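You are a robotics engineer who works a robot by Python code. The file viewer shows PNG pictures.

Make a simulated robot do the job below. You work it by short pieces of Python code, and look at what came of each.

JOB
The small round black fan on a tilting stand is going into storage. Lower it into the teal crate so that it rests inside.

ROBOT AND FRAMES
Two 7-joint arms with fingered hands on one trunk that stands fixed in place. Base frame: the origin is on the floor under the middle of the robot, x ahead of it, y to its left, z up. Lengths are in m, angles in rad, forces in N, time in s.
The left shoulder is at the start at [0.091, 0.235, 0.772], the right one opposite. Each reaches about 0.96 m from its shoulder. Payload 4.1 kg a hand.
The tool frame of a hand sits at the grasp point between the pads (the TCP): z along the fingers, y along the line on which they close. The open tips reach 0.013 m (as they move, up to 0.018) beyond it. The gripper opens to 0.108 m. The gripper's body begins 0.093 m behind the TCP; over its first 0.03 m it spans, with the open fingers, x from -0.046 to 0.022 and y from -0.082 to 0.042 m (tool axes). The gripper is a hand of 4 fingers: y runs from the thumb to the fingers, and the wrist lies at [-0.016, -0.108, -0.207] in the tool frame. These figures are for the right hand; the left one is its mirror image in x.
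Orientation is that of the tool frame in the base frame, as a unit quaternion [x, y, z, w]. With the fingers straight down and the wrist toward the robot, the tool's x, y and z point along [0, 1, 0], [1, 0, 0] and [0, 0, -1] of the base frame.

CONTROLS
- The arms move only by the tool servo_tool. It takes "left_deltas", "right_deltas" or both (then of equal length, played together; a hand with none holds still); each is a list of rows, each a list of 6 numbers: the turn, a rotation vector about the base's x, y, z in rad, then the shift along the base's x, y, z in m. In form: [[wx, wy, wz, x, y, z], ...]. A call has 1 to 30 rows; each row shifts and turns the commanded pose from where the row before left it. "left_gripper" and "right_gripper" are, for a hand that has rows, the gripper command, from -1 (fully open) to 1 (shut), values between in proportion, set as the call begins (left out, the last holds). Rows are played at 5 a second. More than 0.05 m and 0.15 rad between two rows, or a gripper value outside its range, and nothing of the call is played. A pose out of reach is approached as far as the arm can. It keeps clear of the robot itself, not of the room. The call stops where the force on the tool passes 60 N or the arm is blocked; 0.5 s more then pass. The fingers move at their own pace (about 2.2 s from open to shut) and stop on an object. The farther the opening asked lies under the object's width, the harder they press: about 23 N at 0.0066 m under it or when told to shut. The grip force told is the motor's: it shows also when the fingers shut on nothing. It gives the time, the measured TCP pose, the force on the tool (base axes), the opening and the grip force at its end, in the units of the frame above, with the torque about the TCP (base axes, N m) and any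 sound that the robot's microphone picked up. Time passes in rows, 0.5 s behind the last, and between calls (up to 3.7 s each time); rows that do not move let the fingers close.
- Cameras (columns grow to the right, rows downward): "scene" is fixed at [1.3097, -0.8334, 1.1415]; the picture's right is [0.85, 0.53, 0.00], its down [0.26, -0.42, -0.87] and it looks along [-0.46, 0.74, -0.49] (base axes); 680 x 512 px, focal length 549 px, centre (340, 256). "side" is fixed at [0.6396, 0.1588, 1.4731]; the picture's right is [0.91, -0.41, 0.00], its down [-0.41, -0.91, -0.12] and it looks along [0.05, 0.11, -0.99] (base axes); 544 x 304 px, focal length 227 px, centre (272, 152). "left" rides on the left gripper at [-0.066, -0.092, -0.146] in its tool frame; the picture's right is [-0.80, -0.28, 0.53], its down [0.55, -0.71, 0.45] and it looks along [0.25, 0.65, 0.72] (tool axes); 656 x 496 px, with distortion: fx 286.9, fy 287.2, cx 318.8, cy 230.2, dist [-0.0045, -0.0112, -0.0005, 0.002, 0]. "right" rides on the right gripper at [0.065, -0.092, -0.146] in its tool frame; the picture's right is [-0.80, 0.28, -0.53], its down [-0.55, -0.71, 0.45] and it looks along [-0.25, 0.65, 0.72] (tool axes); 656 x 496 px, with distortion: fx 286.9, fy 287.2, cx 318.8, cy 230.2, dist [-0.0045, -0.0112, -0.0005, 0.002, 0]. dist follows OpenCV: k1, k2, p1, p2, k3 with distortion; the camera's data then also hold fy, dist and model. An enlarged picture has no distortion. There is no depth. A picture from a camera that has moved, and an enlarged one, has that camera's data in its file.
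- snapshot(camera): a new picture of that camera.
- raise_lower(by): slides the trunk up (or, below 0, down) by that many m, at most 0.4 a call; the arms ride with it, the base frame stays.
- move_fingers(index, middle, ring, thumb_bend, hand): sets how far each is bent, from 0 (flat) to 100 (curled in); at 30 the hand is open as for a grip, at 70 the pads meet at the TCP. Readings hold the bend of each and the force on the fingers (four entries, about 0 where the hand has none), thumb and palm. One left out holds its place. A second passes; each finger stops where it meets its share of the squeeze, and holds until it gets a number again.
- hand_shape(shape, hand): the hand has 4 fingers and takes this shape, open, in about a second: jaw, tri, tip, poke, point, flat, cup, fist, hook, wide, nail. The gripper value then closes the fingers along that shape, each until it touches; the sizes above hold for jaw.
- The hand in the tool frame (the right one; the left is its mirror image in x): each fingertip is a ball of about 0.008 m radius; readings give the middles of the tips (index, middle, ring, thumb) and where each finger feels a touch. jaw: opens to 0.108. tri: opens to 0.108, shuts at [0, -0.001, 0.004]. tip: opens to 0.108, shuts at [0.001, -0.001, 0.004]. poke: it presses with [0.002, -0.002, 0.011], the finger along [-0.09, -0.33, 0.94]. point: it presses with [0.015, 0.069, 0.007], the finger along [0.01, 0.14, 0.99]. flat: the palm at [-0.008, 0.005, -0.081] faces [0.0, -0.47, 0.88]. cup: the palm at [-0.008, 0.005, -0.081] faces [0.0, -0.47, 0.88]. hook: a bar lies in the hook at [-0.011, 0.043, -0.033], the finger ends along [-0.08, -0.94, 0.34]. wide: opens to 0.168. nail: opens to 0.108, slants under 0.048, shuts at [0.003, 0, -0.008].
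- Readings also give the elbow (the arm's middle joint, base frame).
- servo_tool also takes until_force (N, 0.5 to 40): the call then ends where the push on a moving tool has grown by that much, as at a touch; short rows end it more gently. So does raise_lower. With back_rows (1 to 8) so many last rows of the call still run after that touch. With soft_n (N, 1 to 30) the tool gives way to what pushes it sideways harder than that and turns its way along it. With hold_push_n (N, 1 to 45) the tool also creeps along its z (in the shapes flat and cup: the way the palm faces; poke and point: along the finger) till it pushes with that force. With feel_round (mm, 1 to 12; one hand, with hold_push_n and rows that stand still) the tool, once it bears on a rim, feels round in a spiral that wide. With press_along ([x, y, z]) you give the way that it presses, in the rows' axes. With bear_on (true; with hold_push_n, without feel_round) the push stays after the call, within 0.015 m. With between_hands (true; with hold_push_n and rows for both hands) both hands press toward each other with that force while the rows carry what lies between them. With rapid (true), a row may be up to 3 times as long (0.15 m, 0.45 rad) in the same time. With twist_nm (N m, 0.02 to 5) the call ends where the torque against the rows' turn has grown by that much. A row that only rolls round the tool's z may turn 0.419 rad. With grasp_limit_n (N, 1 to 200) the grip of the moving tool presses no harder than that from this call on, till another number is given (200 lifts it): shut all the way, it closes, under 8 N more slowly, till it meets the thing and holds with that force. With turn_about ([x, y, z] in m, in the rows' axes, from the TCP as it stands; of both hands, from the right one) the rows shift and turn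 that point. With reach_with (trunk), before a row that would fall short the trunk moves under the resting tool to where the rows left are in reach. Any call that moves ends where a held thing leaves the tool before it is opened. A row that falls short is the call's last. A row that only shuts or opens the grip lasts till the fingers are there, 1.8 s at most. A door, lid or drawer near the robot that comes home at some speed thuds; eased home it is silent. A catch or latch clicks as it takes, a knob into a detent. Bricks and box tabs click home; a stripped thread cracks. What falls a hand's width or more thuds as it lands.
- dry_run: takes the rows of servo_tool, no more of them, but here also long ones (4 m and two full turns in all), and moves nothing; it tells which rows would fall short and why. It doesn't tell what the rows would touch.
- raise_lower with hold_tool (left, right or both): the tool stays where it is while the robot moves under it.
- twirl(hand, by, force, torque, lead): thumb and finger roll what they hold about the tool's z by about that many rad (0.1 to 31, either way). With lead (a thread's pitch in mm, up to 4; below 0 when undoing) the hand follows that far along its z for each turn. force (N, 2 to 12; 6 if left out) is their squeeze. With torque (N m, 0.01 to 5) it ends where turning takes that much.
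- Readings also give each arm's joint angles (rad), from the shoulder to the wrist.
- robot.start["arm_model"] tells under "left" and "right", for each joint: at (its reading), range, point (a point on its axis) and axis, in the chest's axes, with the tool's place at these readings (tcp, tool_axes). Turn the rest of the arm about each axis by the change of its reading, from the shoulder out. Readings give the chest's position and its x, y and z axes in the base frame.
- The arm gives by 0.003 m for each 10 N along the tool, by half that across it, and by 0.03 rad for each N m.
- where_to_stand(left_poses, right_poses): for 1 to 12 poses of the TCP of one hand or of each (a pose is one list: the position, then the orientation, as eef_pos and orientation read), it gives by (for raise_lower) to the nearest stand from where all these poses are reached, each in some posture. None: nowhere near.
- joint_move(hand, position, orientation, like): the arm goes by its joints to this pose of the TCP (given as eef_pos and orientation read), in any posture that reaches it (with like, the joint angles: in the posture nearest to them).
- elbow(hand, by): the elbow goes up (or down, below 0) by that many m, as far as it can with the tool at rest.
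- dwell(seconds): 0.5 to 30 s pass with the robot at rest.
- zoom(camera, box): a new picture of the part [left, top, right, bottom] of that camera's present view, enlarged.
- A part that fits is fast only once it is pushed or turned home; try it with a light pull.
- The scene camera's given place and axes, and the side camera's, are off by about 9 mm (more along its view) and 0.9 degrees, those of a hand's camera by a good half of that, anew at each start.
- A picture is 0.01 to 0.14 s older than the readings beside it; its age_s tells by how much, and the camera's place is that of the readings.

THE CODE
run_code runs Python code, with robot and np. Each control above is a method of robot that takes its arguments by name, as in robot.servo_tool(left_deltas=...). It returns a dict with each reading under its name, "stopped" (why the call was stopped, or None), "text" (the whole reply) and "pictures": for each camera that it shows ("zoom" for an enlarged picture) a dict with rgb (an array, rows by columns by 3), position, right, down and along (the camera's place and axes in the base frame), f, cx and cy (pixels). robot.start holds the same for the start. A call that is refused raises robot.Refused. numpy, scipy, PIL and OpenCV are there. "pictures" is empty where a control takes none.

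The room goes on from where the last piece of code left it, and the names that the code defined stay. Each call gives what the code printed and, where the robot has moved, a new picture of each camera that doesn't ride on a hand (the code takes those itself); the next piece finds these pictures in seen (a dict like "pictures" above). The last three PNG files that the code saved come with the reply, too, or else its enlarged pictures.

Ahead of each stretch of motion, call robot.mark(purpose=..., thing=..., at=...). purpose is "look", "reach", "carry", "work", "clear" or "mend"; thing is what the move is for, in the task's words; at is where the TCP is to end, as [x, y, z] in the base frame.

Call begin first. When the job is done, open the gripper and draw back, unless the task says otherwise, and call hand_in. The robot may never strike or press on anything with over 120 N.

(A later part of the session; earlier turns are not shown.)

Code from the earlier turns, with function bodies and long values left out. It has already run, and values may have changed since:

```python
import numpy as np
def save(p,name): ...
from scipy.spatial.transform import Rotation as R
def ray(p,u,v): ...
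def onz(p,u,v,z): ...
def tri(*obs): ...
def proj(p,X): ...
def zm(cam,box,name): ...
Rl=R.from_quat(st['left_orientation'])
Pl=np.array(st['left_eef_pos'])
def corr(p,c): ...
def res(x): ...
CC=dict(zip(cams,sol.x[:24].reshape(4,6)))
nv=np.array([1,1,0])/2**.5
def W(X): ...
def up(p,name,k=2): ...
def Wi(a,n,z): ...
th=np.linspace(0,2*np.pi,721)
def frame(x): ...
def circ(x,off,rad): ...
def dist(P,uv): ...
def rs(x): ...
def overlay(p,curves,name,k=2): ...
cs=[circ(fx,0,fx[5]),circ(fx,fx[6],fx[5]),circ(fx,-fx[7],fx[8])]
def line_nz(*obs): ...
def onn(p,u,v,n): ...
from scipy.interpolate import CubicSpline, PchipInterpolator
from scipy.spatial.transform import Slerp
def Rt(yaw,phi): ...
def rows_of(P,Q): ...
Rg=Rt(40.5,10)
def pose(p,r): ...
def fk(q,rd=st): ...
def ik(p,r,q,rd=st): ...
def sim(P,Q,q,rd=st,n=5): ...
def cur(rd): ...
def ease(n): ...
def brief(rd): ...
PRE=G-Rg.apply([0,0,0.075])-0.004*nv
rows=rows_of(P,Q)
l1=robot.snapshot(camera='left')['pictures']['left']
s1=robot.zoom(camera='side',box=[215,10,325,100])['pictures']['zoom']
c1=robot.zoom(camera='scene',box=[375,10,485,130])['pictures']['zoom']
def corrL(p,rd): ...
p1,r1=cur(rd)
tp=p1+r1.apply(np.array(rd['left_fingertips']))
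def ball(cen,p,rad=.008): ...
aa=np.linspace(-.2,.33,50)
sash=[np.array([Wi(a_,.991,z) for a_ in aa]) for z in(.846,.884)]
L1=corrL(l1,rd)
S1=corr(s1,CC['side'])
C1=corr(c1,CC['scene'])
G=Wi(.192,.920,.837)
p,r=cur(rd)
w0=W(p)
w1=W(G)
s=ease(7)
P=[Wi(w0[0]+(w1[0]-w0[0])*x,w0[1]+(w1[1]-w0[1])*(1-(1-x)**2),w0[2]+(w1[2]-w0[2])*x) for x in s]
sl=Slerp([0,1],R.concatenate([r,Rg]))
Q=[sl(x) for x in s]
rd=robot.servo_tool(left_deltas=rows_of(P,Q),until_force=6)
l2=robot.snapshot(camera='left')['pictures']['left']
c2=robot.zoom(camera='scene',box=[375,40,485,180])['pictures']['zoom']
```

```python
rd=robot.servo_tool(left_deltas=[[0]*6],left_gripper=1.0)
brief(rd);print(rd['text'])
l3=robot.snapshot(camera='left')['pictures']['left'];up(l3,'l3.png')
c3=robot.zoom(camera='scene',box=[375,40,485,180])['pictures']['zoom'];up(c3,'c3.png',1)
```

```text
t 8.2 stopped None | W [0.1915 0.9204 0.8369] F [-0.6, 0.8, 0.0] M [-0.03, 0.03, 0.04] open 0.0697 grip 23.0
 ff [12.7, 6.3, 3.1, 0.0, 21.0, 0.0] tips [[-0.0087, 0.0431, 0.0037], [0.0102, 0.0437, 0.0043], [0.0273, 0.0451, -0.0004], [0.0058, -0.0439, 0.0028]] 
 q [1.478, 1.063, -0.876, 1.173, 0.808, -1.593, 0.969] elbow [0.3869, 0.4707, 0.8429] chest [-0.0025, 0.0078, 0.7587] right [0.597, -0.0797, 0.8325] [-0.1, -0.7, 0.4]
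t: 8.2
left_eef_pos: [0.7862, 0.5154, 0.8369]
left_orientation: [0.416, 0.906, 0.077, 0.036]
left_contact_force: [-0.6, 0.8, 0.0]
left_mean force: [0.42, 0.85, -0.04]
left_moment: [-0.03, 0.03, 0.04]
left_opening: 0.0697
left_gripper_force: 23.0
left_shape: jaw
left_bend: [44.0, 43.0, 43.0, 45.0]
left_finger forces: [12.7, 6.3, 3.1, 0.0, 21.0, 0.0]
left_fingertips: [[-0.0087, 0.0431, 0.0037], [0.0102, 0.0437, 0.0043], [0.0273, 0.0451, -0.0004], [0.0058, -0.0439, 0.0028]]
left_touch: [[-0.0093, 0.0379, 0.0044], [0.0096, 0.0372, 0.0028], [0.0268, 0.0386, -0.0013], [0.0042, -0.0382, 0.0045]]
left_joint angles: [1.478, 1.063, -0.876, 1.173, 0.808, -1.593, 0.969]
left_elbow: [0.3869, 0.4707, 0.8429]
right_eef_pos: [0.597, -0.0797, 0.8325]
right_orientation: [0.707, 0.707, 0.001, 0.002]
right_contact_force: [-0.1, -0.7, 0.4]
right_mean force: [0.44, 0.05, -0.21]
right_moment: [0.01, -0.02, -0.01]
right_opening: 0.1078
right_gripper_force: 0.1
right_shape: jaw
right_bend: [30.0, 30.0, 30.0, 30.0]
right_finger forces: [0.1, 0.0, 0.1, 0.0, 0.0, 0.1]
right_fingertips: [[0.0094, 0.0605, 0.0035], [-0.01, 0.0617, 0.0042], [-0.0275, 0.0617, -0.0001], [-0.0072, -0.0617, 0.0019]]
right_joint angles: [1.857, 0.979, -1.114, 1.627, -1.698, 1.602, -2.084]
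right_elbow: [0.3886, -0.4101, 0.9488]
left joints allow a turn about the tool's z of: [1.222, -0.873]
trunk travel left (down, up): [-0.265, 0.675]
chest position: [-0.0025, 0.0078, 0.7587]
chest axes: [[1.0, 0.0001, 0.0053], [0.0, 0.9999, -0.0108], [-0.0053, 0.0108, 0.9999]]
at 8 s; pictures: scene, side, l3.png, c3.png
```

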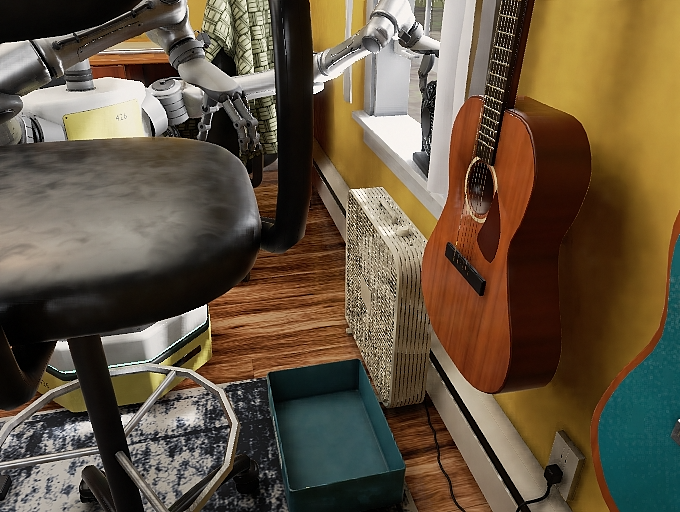

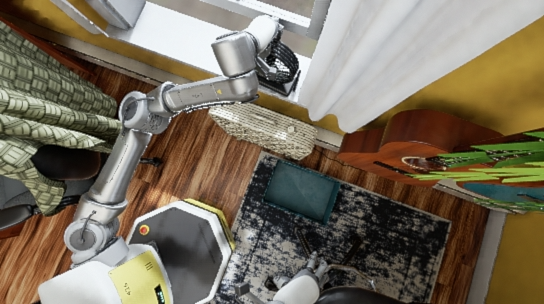

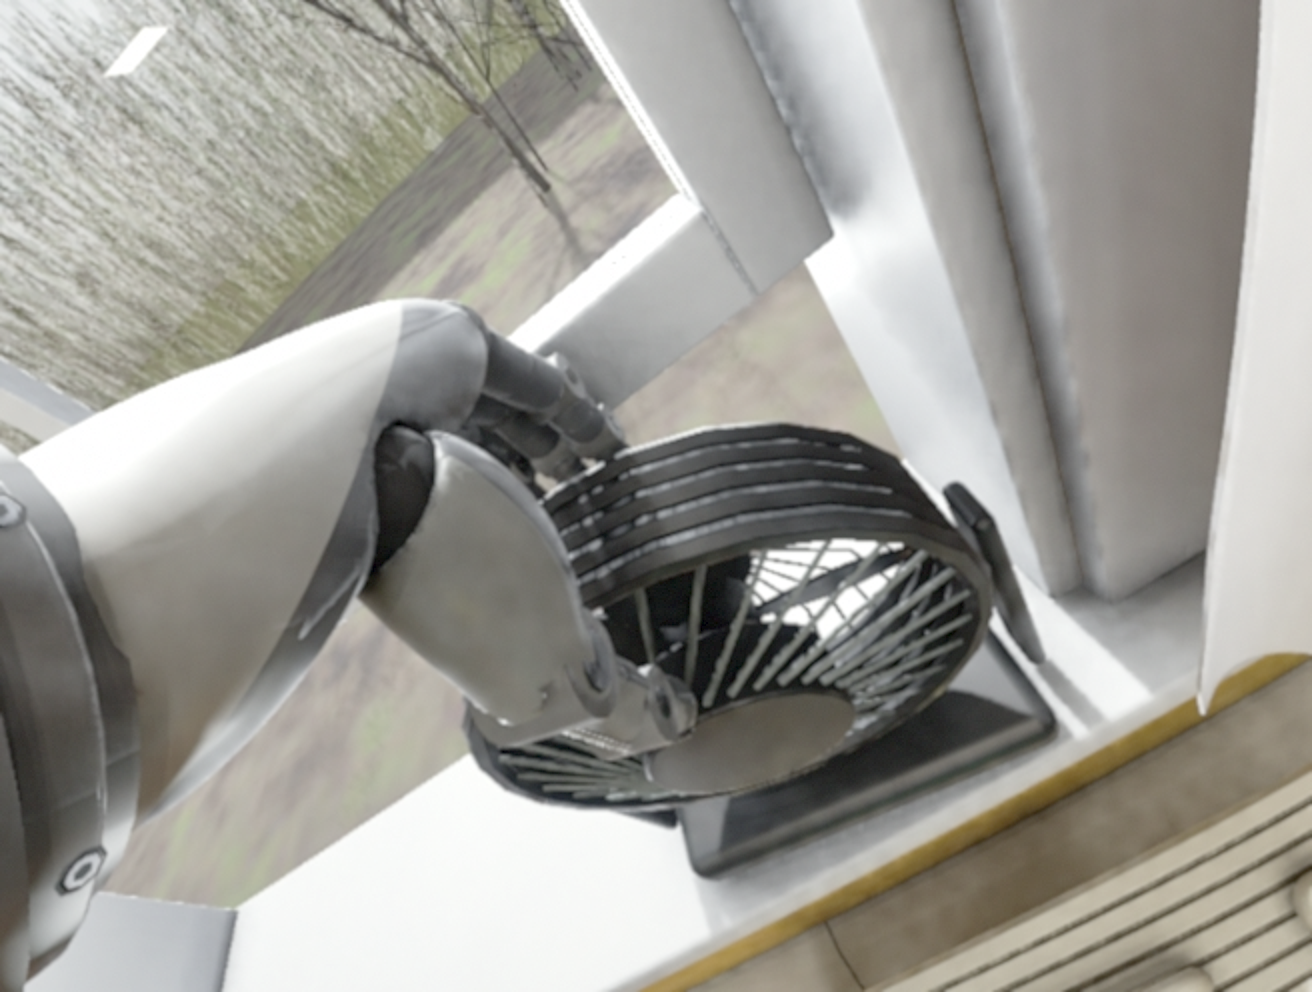

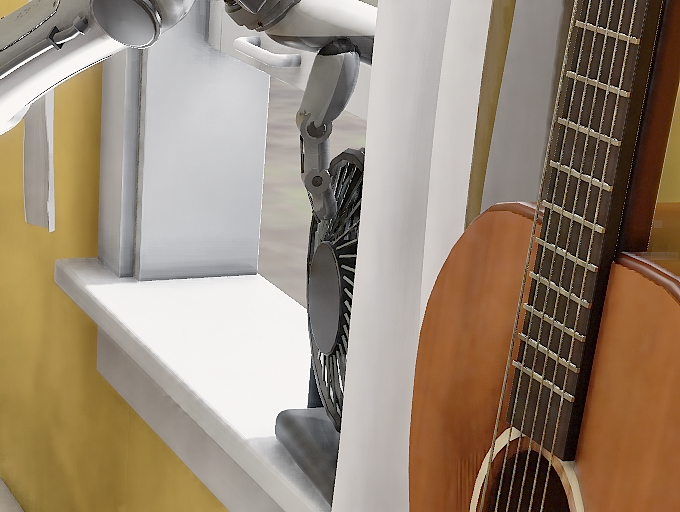

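```python
Pgr,Rgr=cur(rd)
PL=Wi(.50,.552,.222)
robot.mark(purpose='carry',thing='small round black fan',at=list(PL))
d=Wi(-.002,-.005,.025)
s=ease(4)
rd=robot.servo_tool(left_deltas=[[0,0,0]+list(d*x) for x in np.diff(s)])
brief(rd);print(rd.get('left_touch'))
l4=robot.snapshot(camera='left')['pictures']['left'];up(l4,'l4.png')
c4=robot.zoom(camera='scene',box=[375,40,485,180])['pictures']['zoom'];up(c4,'c4.png',1)
```

```text
t 10.2 stopped None | W [0.1901 0.9159 0.8612] F [0.0, 0.7, -7.4] M [-0.04, -0.01, -0.03] open 0.068 grip 23.2
 ff [13.2, 6.0, 3.0, 0.0, 22.7, 0.0] tips [[-0.0081, 0.042, 0.0038], [0.0102, 0.0432, 0.0042], [0.027, 0.0437, 0.0004], [0.0058, -0.0439, 0.0028]] 
 q [1.524, 1.058, -0.869, 1.148, 0.812, -1.625, 0.939] elbow [0.3878, 0.4675, 0.8569] chest [-0.003, 0.0084, 0.7583] right [0.595, -0.078, 0.8321] [-0.7, 0.8, -0.6]
[[-0.008, 0.0379, 0.0043], [0.0099, 0.0384, 0.0039], [0.0278, 0.0391, -0.001], [0.0052, -0.0391, 0.0047]]
at 10 s; pictures: scene, side, l4.png, c4.png
```

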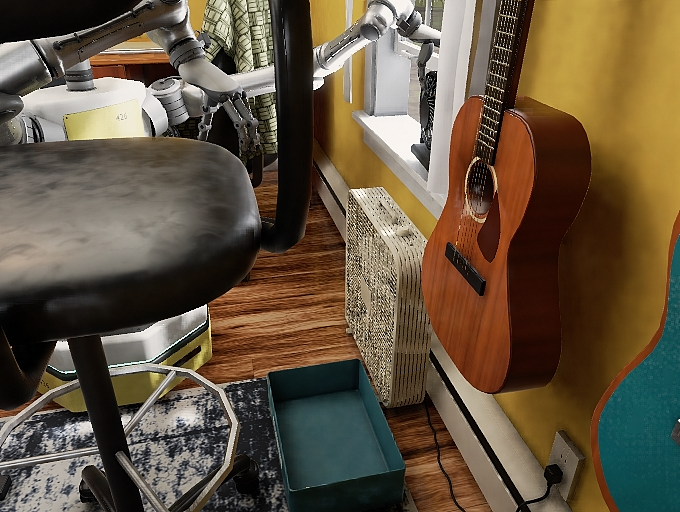

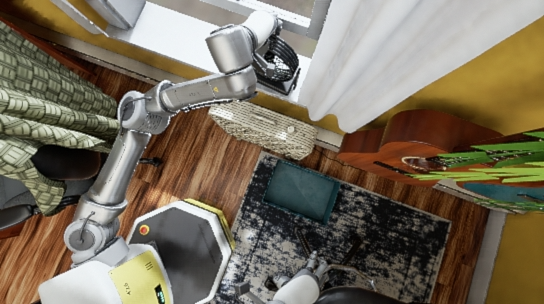

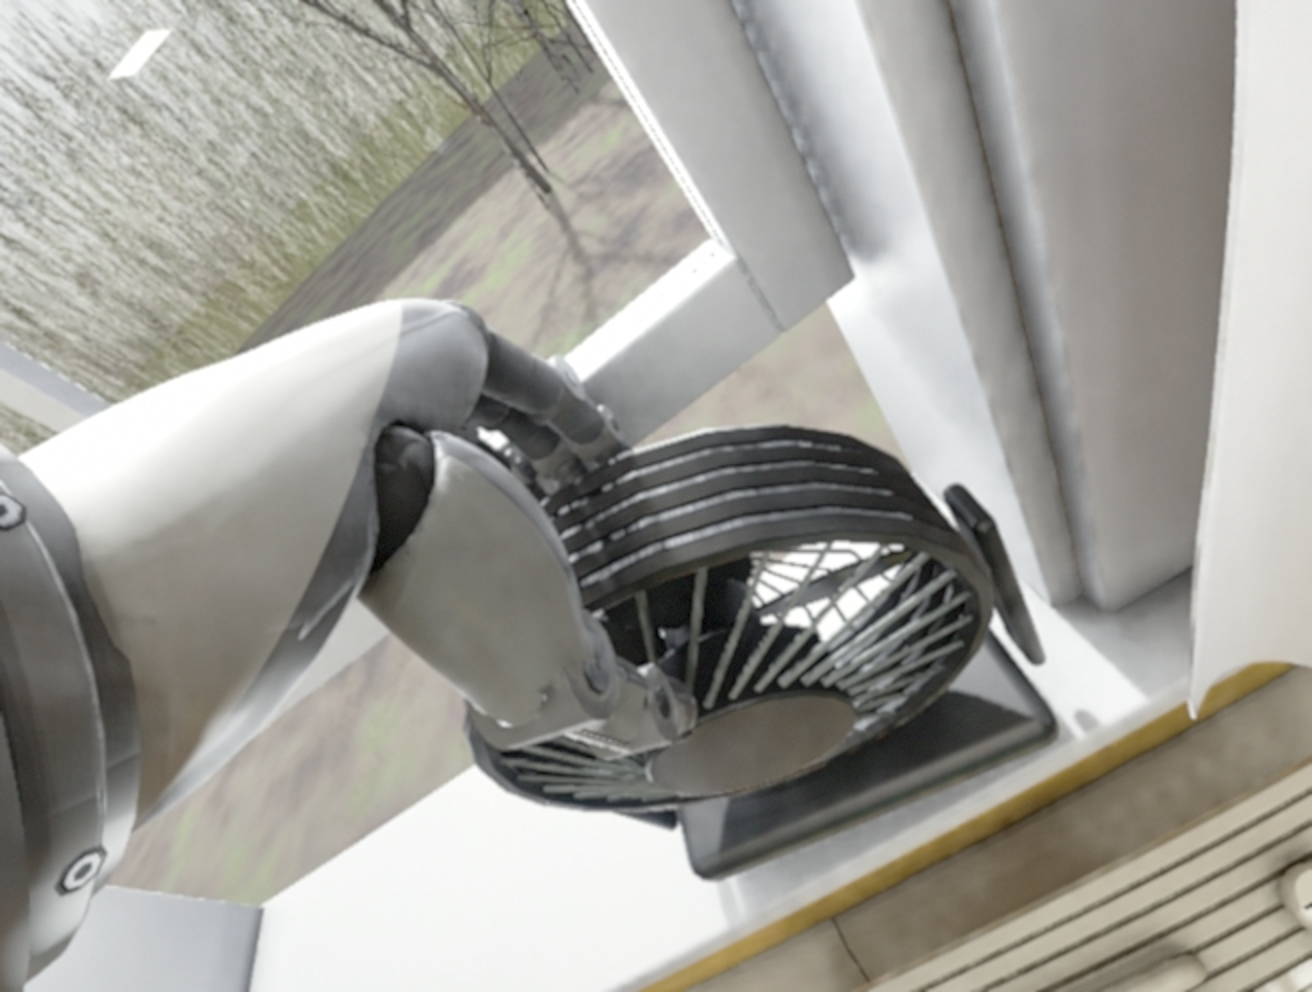

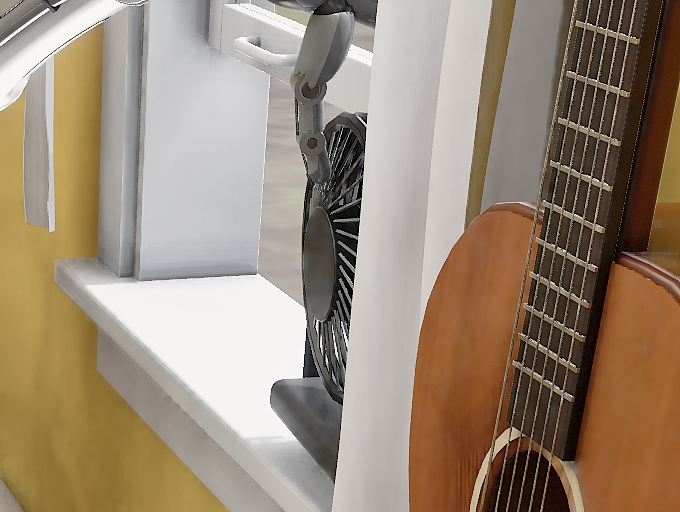

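```python
p,r=cur(rd);w0=W(p)
wp=np.array([w0,(.182,.80,.862),(.188,.69,.838),(.215,.61,.75),(.275,.572,.59),(.375,.557,.455),(.465,.552,.392),(.499,.552,.33),(.505,.552,.25)])
t=np.r_[0,np.cumsum(np.linalg.norm(np.diff(wp,axis=0),axis=1))]
sp=CubicSpline(t,wp,bc_type='natural');tt=np.linspace(0,t[-1],2000);dense=sp(tt)
al=np.r_[0,np.cumsum(np.linalg.norm(np.diff(dense,axis=0),axis=1))]
N=30;k=np.arange(N)+.5
v=np.minimum(1,np.minimum(np.sin(np.minimum(k/6,1)*np.pi/2),np.sin(np.minimum((N-k)/9,1)*np.pi/2)))
sN=np.r_[0,np.cumsum(v)];sN*=al[-1]/sN[-1]
Wp=sp(np.interp(sN,al,tt));P=[Wi(*w) for w in Wp];Q=[r]*len(P)
rows=rows_of(P,Q);print(al[-1],np.linalg.norm(np.array(rows)[:,3:],axis=1).max())
def boxd(lo1,hi1,lo2,hi2): return np.linalg.norm(np.maximum(0,np.maximum(np.array(lo1)-hi2,np.array(lo2)-hi1)))
obs={'sill':([-.5,.87,.55],[.42,1.1,.627]),'curtain':([.325,.81,.65],[.6,.9,2]),'boxfan':([-.05,.715,0],[.46,.86,.56]),'guitar':([.5,.73,.4],[.95,.9,1.3]),
'rimA':([.325,.42,0],[.337,.685,.132]),'rimW':([.325,.674,0],[.72,.685,.132]),'rimR':([.325,.418,0],[.72,.429,.132]),'rimF':([.71,.42,0],[.72,.685,.132])}
for nme,(l_,h_) in obs.items():
    print(nme,round(min(boxd(w+[-.12,-.05,-.213],w+[.115,.06,.03],l_,h_) for w in dense[::10]),3))
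q=np.array(rd['left_joint angles'])
for i in range(0,31,3):
    q,e,er=ik(P[i],r,q,rd);js=fk(q,rd)[2];print(Wp[i],q.round(2),round(e,4),'elbow',js[3].round(2),'wrist',js[5].round(2))
print(robot.dry_run(left_deltas=rows)['text'])
```

```text
0.9626400448587131 0.03917938360844128
sill 0.021
curtain 0.02
boxfan 0.026
guitar 0.113
rimA 0.034
rimW 0.062
rimR 0.073
rimF 0.09
[0.1901 0.9159 0.8612] [ 1.52  1.08 -0.86  1.16  0.82 -1.62  0.93] 0.0 elbow [0.38 0.47 0.85] wrist [0.66 0.43 1.05]
[0.1862 0.8722 0.8625] [ 1.47  1.14 -0.81  1.38  0.85 -1.73  1.04] 0.0 elbow [0.37 0.49 0.85] wrist [0.63 0.41 1.05]
[0.1819 0.7663 0.8594] [ 1.4   1.21 -0.73  1.79  0.94 -1.97  1.29] 0.0 elbow [0.35 0.52 0.84] wrist [0.55 0.33 1.05]
[0.1944 0.6598 0.8167] [ 1.53  1.29 -0.95  2.15  1.17 -2.01  1.7 ] 0.0 elbow [0.32 0.52 0.87] wrist [0.49 0.25 1.  ]
[0.2238 0.5981 0.7225] [ 1.5   1.2  -1.13  2.35  1.13 -2.01  2.02] 0.0 elbow [0.35 0.51 0.86] wrist [0.46 0.18 0.91]
[0.2638 0.5749 0.6147] [ 1.37  1.03 -1.29  2.33  0.91 -1.99  2.17] 0.0 elbow [0.39 0.47 0.79] wrist [0.47 0.14 0.8 ]
[0.3197 0.5634 0.5122] [ 1.28  0.83 -1.45  2.14  0.72 -1.92  2.24] 0.0 elbow [0.42 0.42 0.73] wrist [0.51 0.09 0.7 ]
[0.4063 0.5547 0.4346] [ 1.26  0.58 -1.54  1.78  0.65 -1.78  2.22] 0.0 elbow [0.45 0.34 0.69] wrist [0.56 0.03 0.62]
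[0.4876 0.5518 0.3597] [ 1.25  0.32 -1.62  1.32  0.63 -1.57  2.17] 0.0 elbow [0.46 0.25 0.65] wrist [ 0.62 -0.03  0.55]
[0.5051 0.5521 0.2801] [ 1.17  0.16 -1.7   0.99  0.61 -1.39  2.16] 0.0 elbow [0.44 0.2  0.6 ] wrist [ 0.63 -0.05  0.47]
[0.505 0.552 0.25 ] [ 1.14  0.1  -1.74  0.87  0.6  -1.32  2.16] 0.0 elbow [0.42 0.18 0.58] wrist [ 0.63 -0.05  0.44]
every row is in reach
left fingertips at the last pose, as now bent (base frame): [[0.785, 0.055, 0.253], [0.774, 0.069, 0.254], [0.763, 0.082, 0.258], [0.712, 0.009, 0.239]]
at 10 s; pictures: scene, side
```

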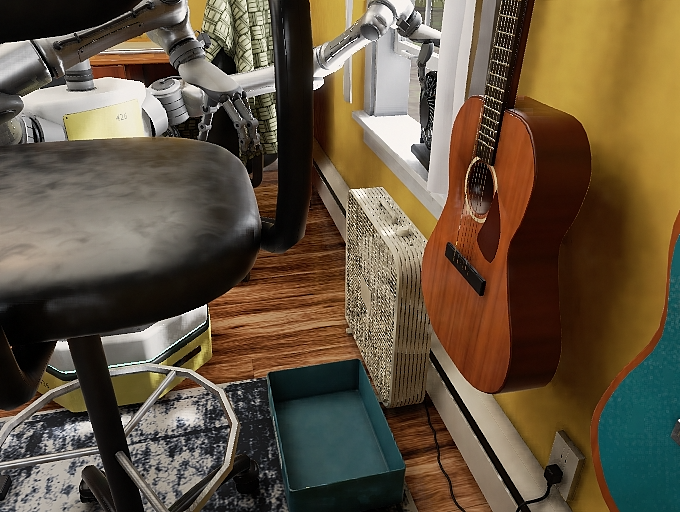

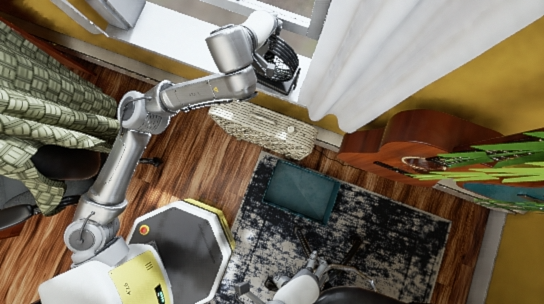

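```python
wp=np.array([w0,(.180,.80,.868),(.186,.68,.848),(.213,.598,.762),(.272,.562,.598),(.375,.553,.462),(.467,.55,.397),(.500,.55,.33),(.505,.55,.25)])
t=np.r_[0,np.cumsum(np.linalg.norm(np.diff(wp,axis=0),axis=1))]
sp=CubicSpline(t,wp,bc_type='natural');tt=np.linspace(0,t[-1],2000);dense=sp(tt)
al=np.r_[0,np.cumsum(np.linalg.norm(np.diff(dense,axis=0),axis=1))]
sN=np.r_[0,np.cumsum(v)];sN*=al[-1]/sN[-1]
Wp=sp(np.interp(sN,al,tt));P=[Wi(*w) for w in Wp];Q=[r]*len(P)
rows=rows_of(P,Q)
cl={nme:round(min(boxd(w+[-.12,-.05,-.213],w+[.115,.06,.03],l_,h_) for w in dense[::10]),3) for nme,(l_,h_) in obs.items()};print(cl)
dr=robot.dry_run(left_deltas=rows)['text'];print(dr)
if dr.startswith('every row is in reach') and cl['boxfan']>.035 and cl['rimA']>.03:
    robot.mark(purpose='carry',thing='small round black fan',at=list(Wi(.505,.55,.223)))
    rd=robot.servo_tool(left_deltas=rows)
    brief(rd);print(rd['text'])
    l5=robot.snapshot(camera='left')['pictures']['left'];up(l5,'l5.png')
    c5=robot.zoom(camera='scene',box=[220,270,460,512])['pictures']['zoom'];up(c5,'c5.png',1)
    r5=robot.snapshot(camera='right')['pictures']['right'];up(r5,'r5.png',1)
```

```text
{'sill': np.float64(0.021), 'curtain': np.float64(0.02), 'boxfan': np.float64(0.042), 'guitar': np.float64(0.117), 'rimA': np.float64(0.036), 'rimW': np.float64(0.064), 'rimR': np.float64(0.071), 'rimF': np.float64(0.09)}
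every row is in reach
left fingertips at the last pose, as now bent (base frame): [[0.784, 0.053, 0.253], [0.773, 0.068, 0.254], [0.762, 0.081, 0.258], [0.711, 0.008, 0.239]]
t 16.7 stopped None | W [0.5059 0.5487 0.2525] F [1.2, 0.7, -6.7] M [-0.03, 0.02, 0.0] open 0.0676 grip 22.9
 ff [12.8, 6.0, 3.2, 0.1, 22.2, 0.0] tips [[-0.0093, 0.0421, 0.0045], [0.0092, 0.0429, 0.0045], [0.027, 0.0437, 0.0004], [0.0058, -0.0439, 0.0028]] 
 q [1.194, 0.065, -1.885, 0.834, 0.74, -1.272, 2.203] elbow [0.4276, 0.1668, 0.6005] chest [-0.0042, 0.0061, 0.7596] right [0.5951, -0.0782, 0.832] [0.1, 1.3, 0.3]
t: 16.7
left_eef_pos: [0.7457, 0.0303, 0.2525]
left_orientation: [0.415, 0.906, 0.081, 0.036]
left_contact_force: [1.2, 0.7, -6.7]
left_moment: [-0.03, 0.02, 0.0]
left_opening: 0.0676
left_gripper_force: 22.9
left_shape: jaw
left_bend: [45.0, 44.0, 43.0, 47.0]
left_finger forces: [12.8, 6.0, 3.2, 0.1, 22.2, 0.0]
left_fingertips: [[-0.0093, 0.0421, 0.0045], [0.0092, 0.0429, 0.0045], [0.027, 0.0437, 0.0004], [0.0058, -0.0439, 0.0028]]
left_touch: [[-0.0091, 0.0371, 0.0032], [0.0097, 0.0376, 0.0041], [0.0274, 0.0392, 0.0008], [0.0049, -0.0387, 0.0029]]
left_joint angles: [1.194, 0.065, -1.885, 0.834, 0.74, -1.272, 2.203]
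left_elbow: [0.4276, 0.1668, 0.6005]
right_eef_pos: [0.5951, -0.0782, 0.832]
right_orientation: [0.707, 0.707, 0.0, 0.001]
right_contact_force: [0.1, 1.3, 0.3]
right_moment: [0.0, -0.01, -0.04]
right_opening: 0.1078
right_gripper_force: 0.1
right_shape: jaw
right_bend: [30.0, 30.0, 30.0, 30.0]
right_finger forces: [0.0, 0.0, 0.0, 0.0, 0.0, 0.1]
right_fingertips: [[0.0094, 0.0605, 0.0035], [-0.01, 0.0617, 0.0042], [-0.0275, 0.0617, -0.0001], [-0.0072, -0.0617, 0.0019]]
right_joint angles: [1.861, 0.974, -1.117, 1.627, -1.698, 1.604, -2.08]
right_elbow: [0.3872, -0.4062, 0.9491]
left joints allow a turn about the tool's z of: [2.269, -0.175]
trunk travel left (down, up): [-0.265, 0.675]
chest position: [-0.0042, 0.0061, 0.7596]
chest axes: [[1.0, 0.0, 0.0043], [0.0, 1.0, -0.009], [-0.0043, 0.009, 1.0]]
at 17 s; pictures: scene, side, l5.png, c5.png, r5.png
```

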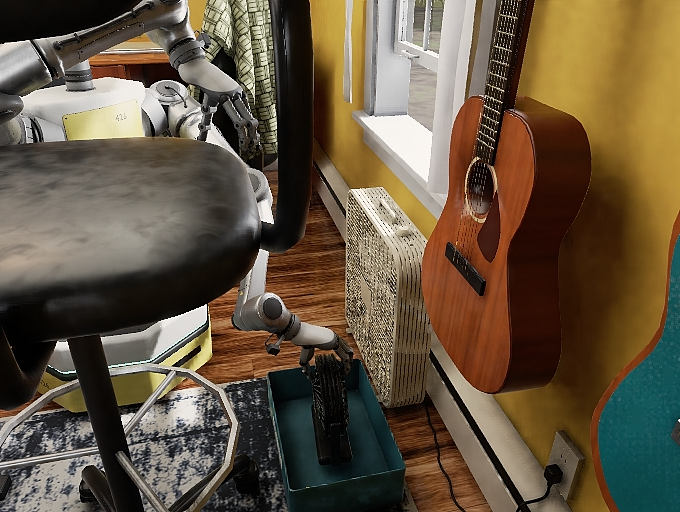

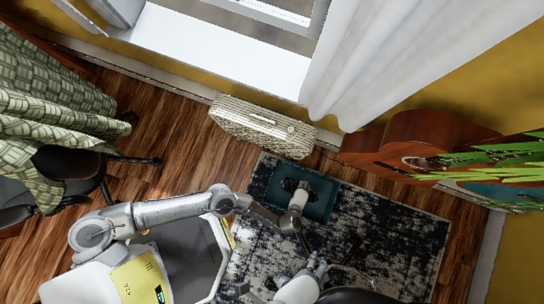

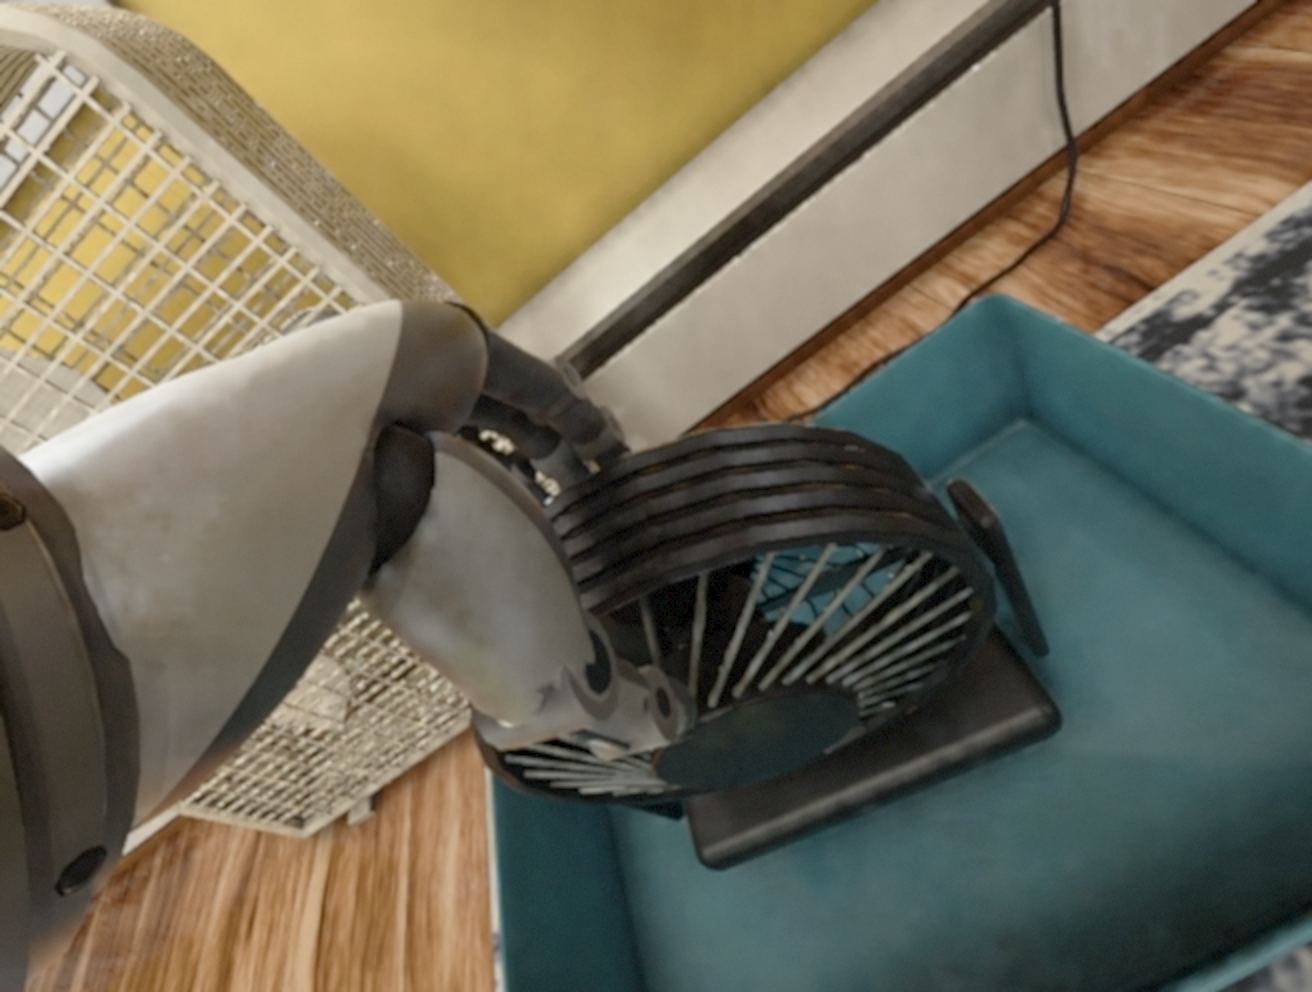

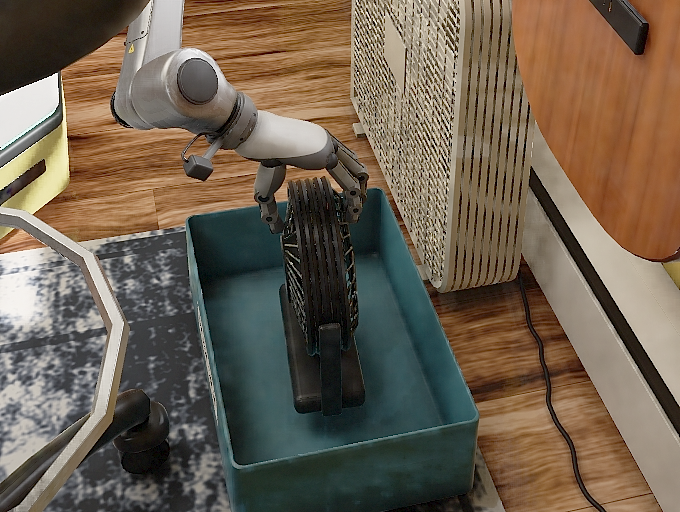

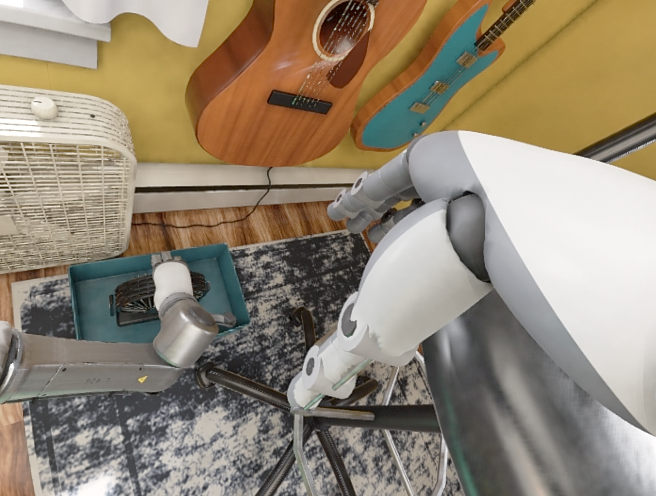

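```python
robot.mark(purpose='carry',thing='small round black fan',at=list(Wi(.505,.549,.223)))
rd=robot.servo_tool(left_deltas=[[0,0,0,0,0,-.005]]*4+[[0,0,0,0,0,-.003]]*8,until_force=5)
brief(rd);print(rd['text'][:400])
l6=robot.snapshot(camera='left')['pictures']['left'];up(l6,'l6.png',1)
c6=robot.zoom(camera='scene',box=[260,330,420,490])['pictures']['zoom'];up(c6,'c6.png',1)
```

```text
t 19.1 stopped stopped in row 9 (left hand): the force on the tool changed by as much as was asked; the commanded pose now lies on the row's line, as far along as the tool got | W [0.5055 0.5502 0.2256] F [0.0, 1.1, -6.0] M [-0.02, 0.03, 0.01] open 0.0659 grip 22.9
 ff [12.3, 6.4, 3.1, 0.0, 22.4, 0.0] tips [[-0.0093, 0.0421, 0.0045], [0.0103, 0.0433, 0.0039], [0.027, 0.0437, 0.0004], [0.0058, -0.0439, 0.0028]] 
 q [1.138, -0.012, -1.906, 0.663, 0.738, -1.197, 2.164] elbow [0.4073, 0.1414, 0.5751] chest [-0.0044, 0.0061, 0.7595] right [0.5951, -0.0783, 0.8319] [-0.6, -0.3, -0.6]
t: 19.1
left_eef_pos: [0.7465, 0.0316, 0.2256]
left_orientation: [0.415, 0.906, 0.081, 0.036]
left_contact_force: [0.0, 1.1, -6.0]
left_moment: [-0.02, 0.03, 0.01]
left_opening: 0.0659
left_gripper_force: 22.9
left_shape: jaw
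left_bend: [44.0, 44.0, 43.0, 48.0]
left_finger forces: [12.3, 6.4, 3.1, 0.0, 22.4, 0.0]
left_fingertips: [[-0.0093, 0.0421, 0.0045], [0.0103, 0.0433, 0.0039], [0.027, 0.0437
at 19 s; pictures: scene, side, l6.png, c6.png
```

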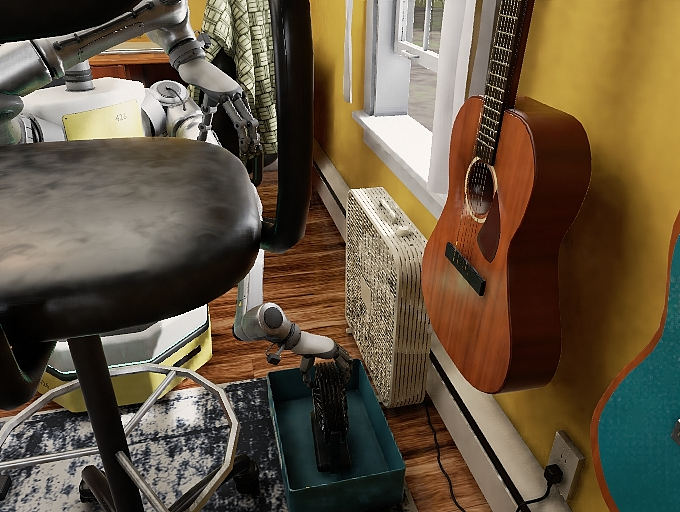

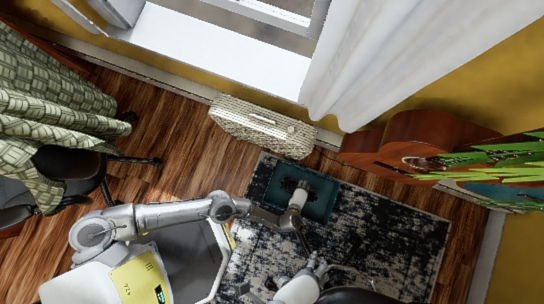

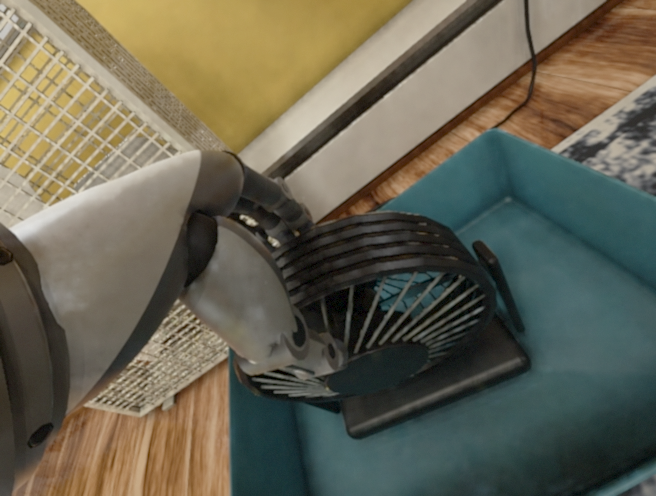

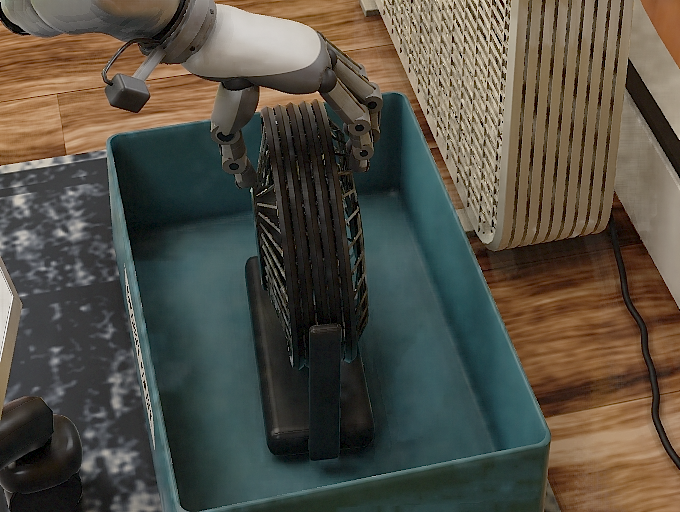

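```python
rd=robot.servo_tool(left_deltas=[[0,0,0,0,0,-.002],[0]*6,[0]*6])
brief(rd);print(rd.get('left_mean force'))
fz=(rd.get('left_mean force') or rd['left_contact_force'])[2]
if fz>-3:
    robot.mark(purpose='clear',thing='small round black fan',at=list(Wi(.47,.53,.40)))
    rd=robot.servo_tool(left_deltas=[[0]*6],left_gripper=-0.9)
    brief(rd)
c7=robot.zoom(camera='scene',box=[260,330,420,490])['pictures']['zoom'];up(c7,'c7.png',1)
l7=robot.snapshot(camera='left')['pictures']['left'];up(l7,'l7.png',1)
```

```text
t 20.1 stopped None | W [0.5052 0.5503 0.2254] F [0.6, -1.2, -3.4] M [-0.02, 0.0, 0.03] open 0.0659 grip 22.8
 ff [12.3, 6.3, 3.1, 0.0, 22.7, 0.0] tips [[-0.0093, 0.0421, 0.0045], [0.0103, 0.0433, 0.0039], [0.027, 0.0437, 0.0004], [0.0058, -0.0439, 0.0028]] 
 q [1.136, -0.012, -1.906, 0.661, 0.738, -1.197, 2.164] elbow [0.4046, 0.1457, 0.5756] chest [-0.0046, 0.006, 0.7596] right [0.5949, -0.0783, 0.8321] [-0.8, 0.4, -1.0]
[-0.34, -1.23, -3.32]
at 20 s; pictures: scene, side, c7.png, l7.png
```

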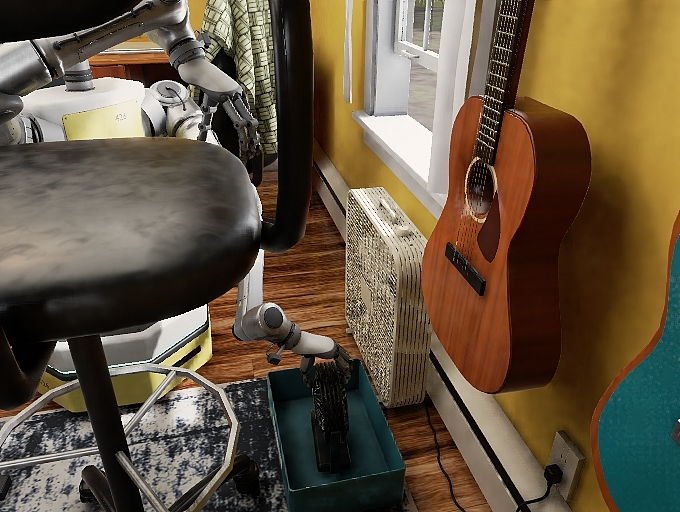

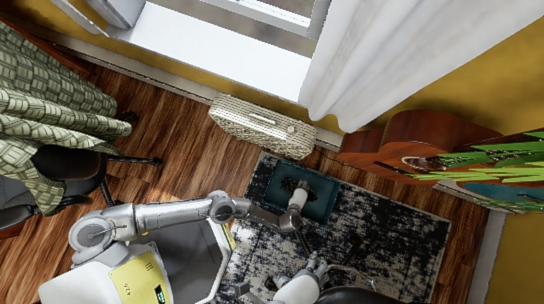

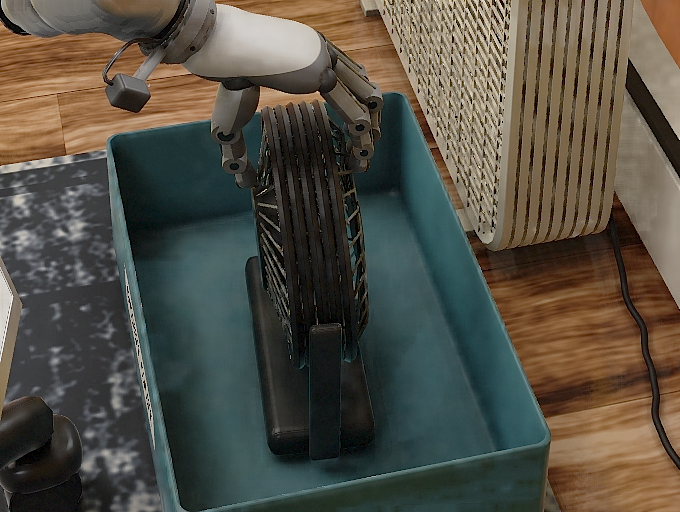

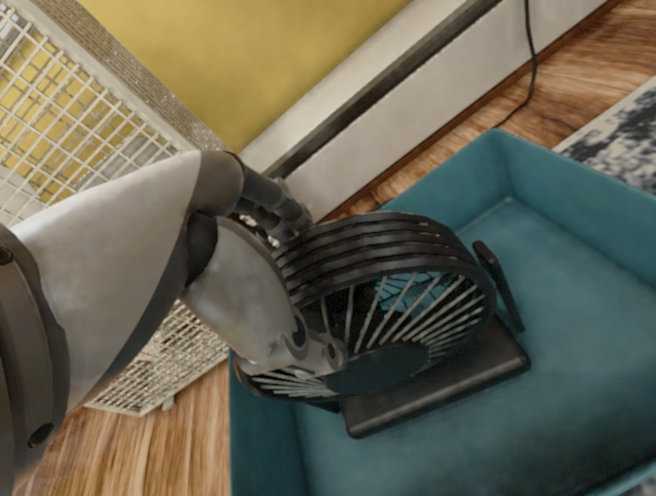

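```python
END=Wi(.455,.53,.41)
robot.mark(purpose='clear',thing='small round black fan',at=list(END))
rd=robot.servo_tool(left_deltas=[[0]*6],left_gripper=-1.0)
brief(rd)
if max(rd['left_finger forces'])<1.0 and rd['left_opening']>0.095:
    p,r=cur(rd);w0=W(p);w1=W(END)
    s=ease(9)
    P=[Wi(w0[0]+(w1[0]-w0[0])*x**2,w0[1]+(w1[1]-w0[1])*x**2,w0[2]+(w1[2]-w0[2])*x) for x in s]
    rd=robot.servo_tool(left_deltas=rows_of(P,[r]*len(P)))
    brief(rd);print(rd['text'][-300:])
c8=robot.zoom(camera='scene',box=[240,310,440,512])['pictures']['zoom'];up(c8,'c8.png',1)
l8=robot.snapshot(camera='left')['pictures']['left'];up(l8,'l8.png',1)
s8=robot.zoom(camera='side',box=[250,140,360,230])['pictures']['zoom'];up(s8,'s8.png',1)
```

```text
t 23.0 stopped None | W [0.5056 0.5498 0.2242] F [0.6, 1.0, -0.1] M [-0.03, 0.0, 0.0] open 0.1039 grip 0.0
 ff [0.2, 0.0, 0.0, 0.0, 0.0, 0.0] tips [[-0.008, 0.0568, 0.0046], [0.0091, 0.0611, 0.0038], [0.0271, 0.0615, 0.0007], [0.0075, -0.0606, 0.0028]] 
 q [1.131, -0.019, -1.906, 0.646, 0.737, -1.19, 2.159] elbow [0.4053, 0.1402, 0.5733] chest [-0.004, 0.0071, 0.7585] right [0.5947, -0.0783, 0.8323] [-0.7, -0.5, 0.0]
t 25.2 stopped None | W [0.4559 0.5306 0.4075] F [-0.5, 0.5, -0.1] M [-0.03, 0.0, -0.01] open 0.1022 grip 0.1
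 ff [0.0, 0.1, 0.0, 0.0, 0.1, 0.1] tips [[-0.0092, 0.061, 0.0035], [0.0091, 0.0611, 0.0038], [0.0271, 0.0615, 0.0007], [0.0075, -0.0606, 0.0028]] 
 q [1.379, 0.408, -1.71, 1.56, 0.764, -1.656, 2.304] elbow [0.4697, 0.265, 0.7053] chest [-0.0033, 0.006, 0.7569] right [0.5948, -0.0783, 0.8322] [-0.1, 0.9, 0.8]
21, -1.696, 1.604, -2.084]
right_elbow: [0.3892, -0.4056, 0.9461]
left joints allow a turn about the tool's z of: [2.094, -1.222]
trunk travel left (down, up): [-0.265, 0.675]
chest position: [-0.0033, 0.006, 0.7569]
chest axes: [[1.0, 0.0001, 0.0053], [0.0, 1.0, -0.0093], [-0.0053, 0.0093, 0.9999]]
at 25 s; pictures: scene, side, c8.png, l8.png, s8.png
```

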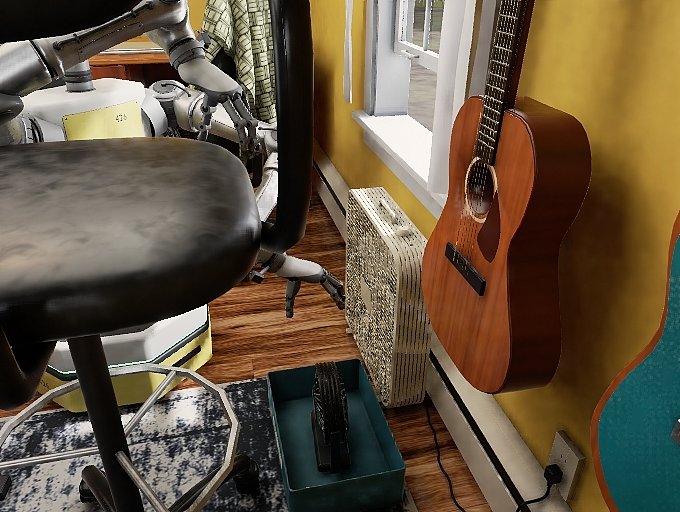

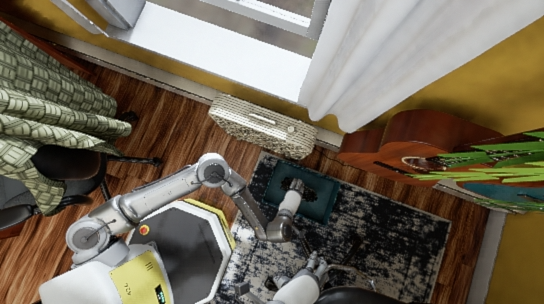

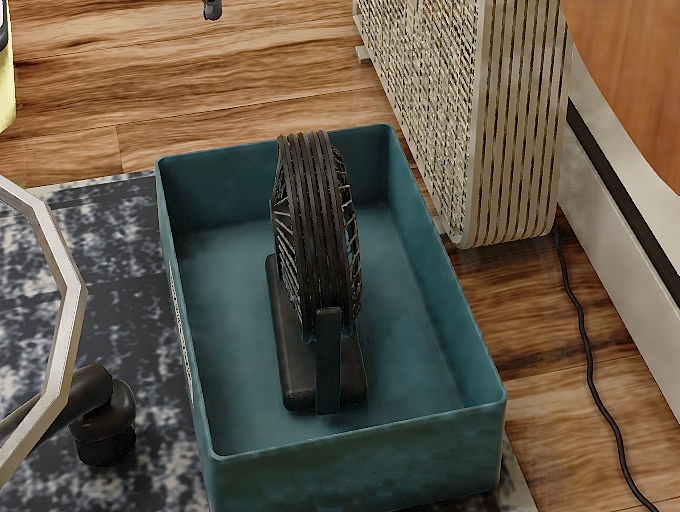

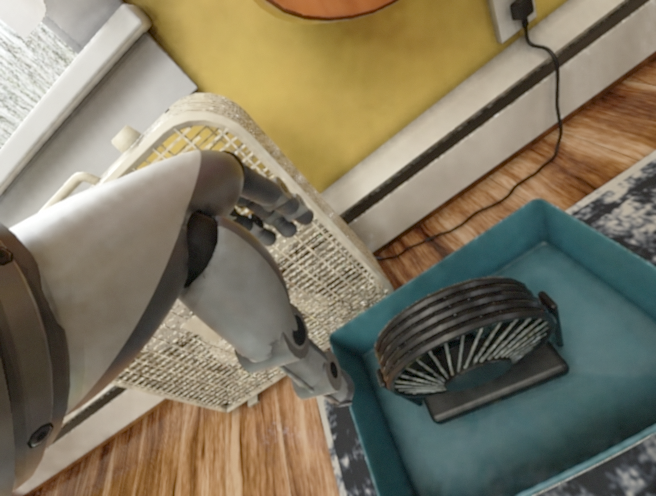

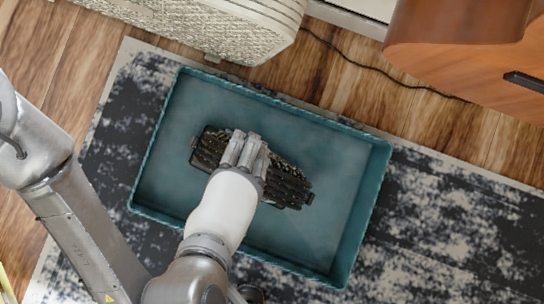

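Request:
hand_in()

```text
Handed in.
```

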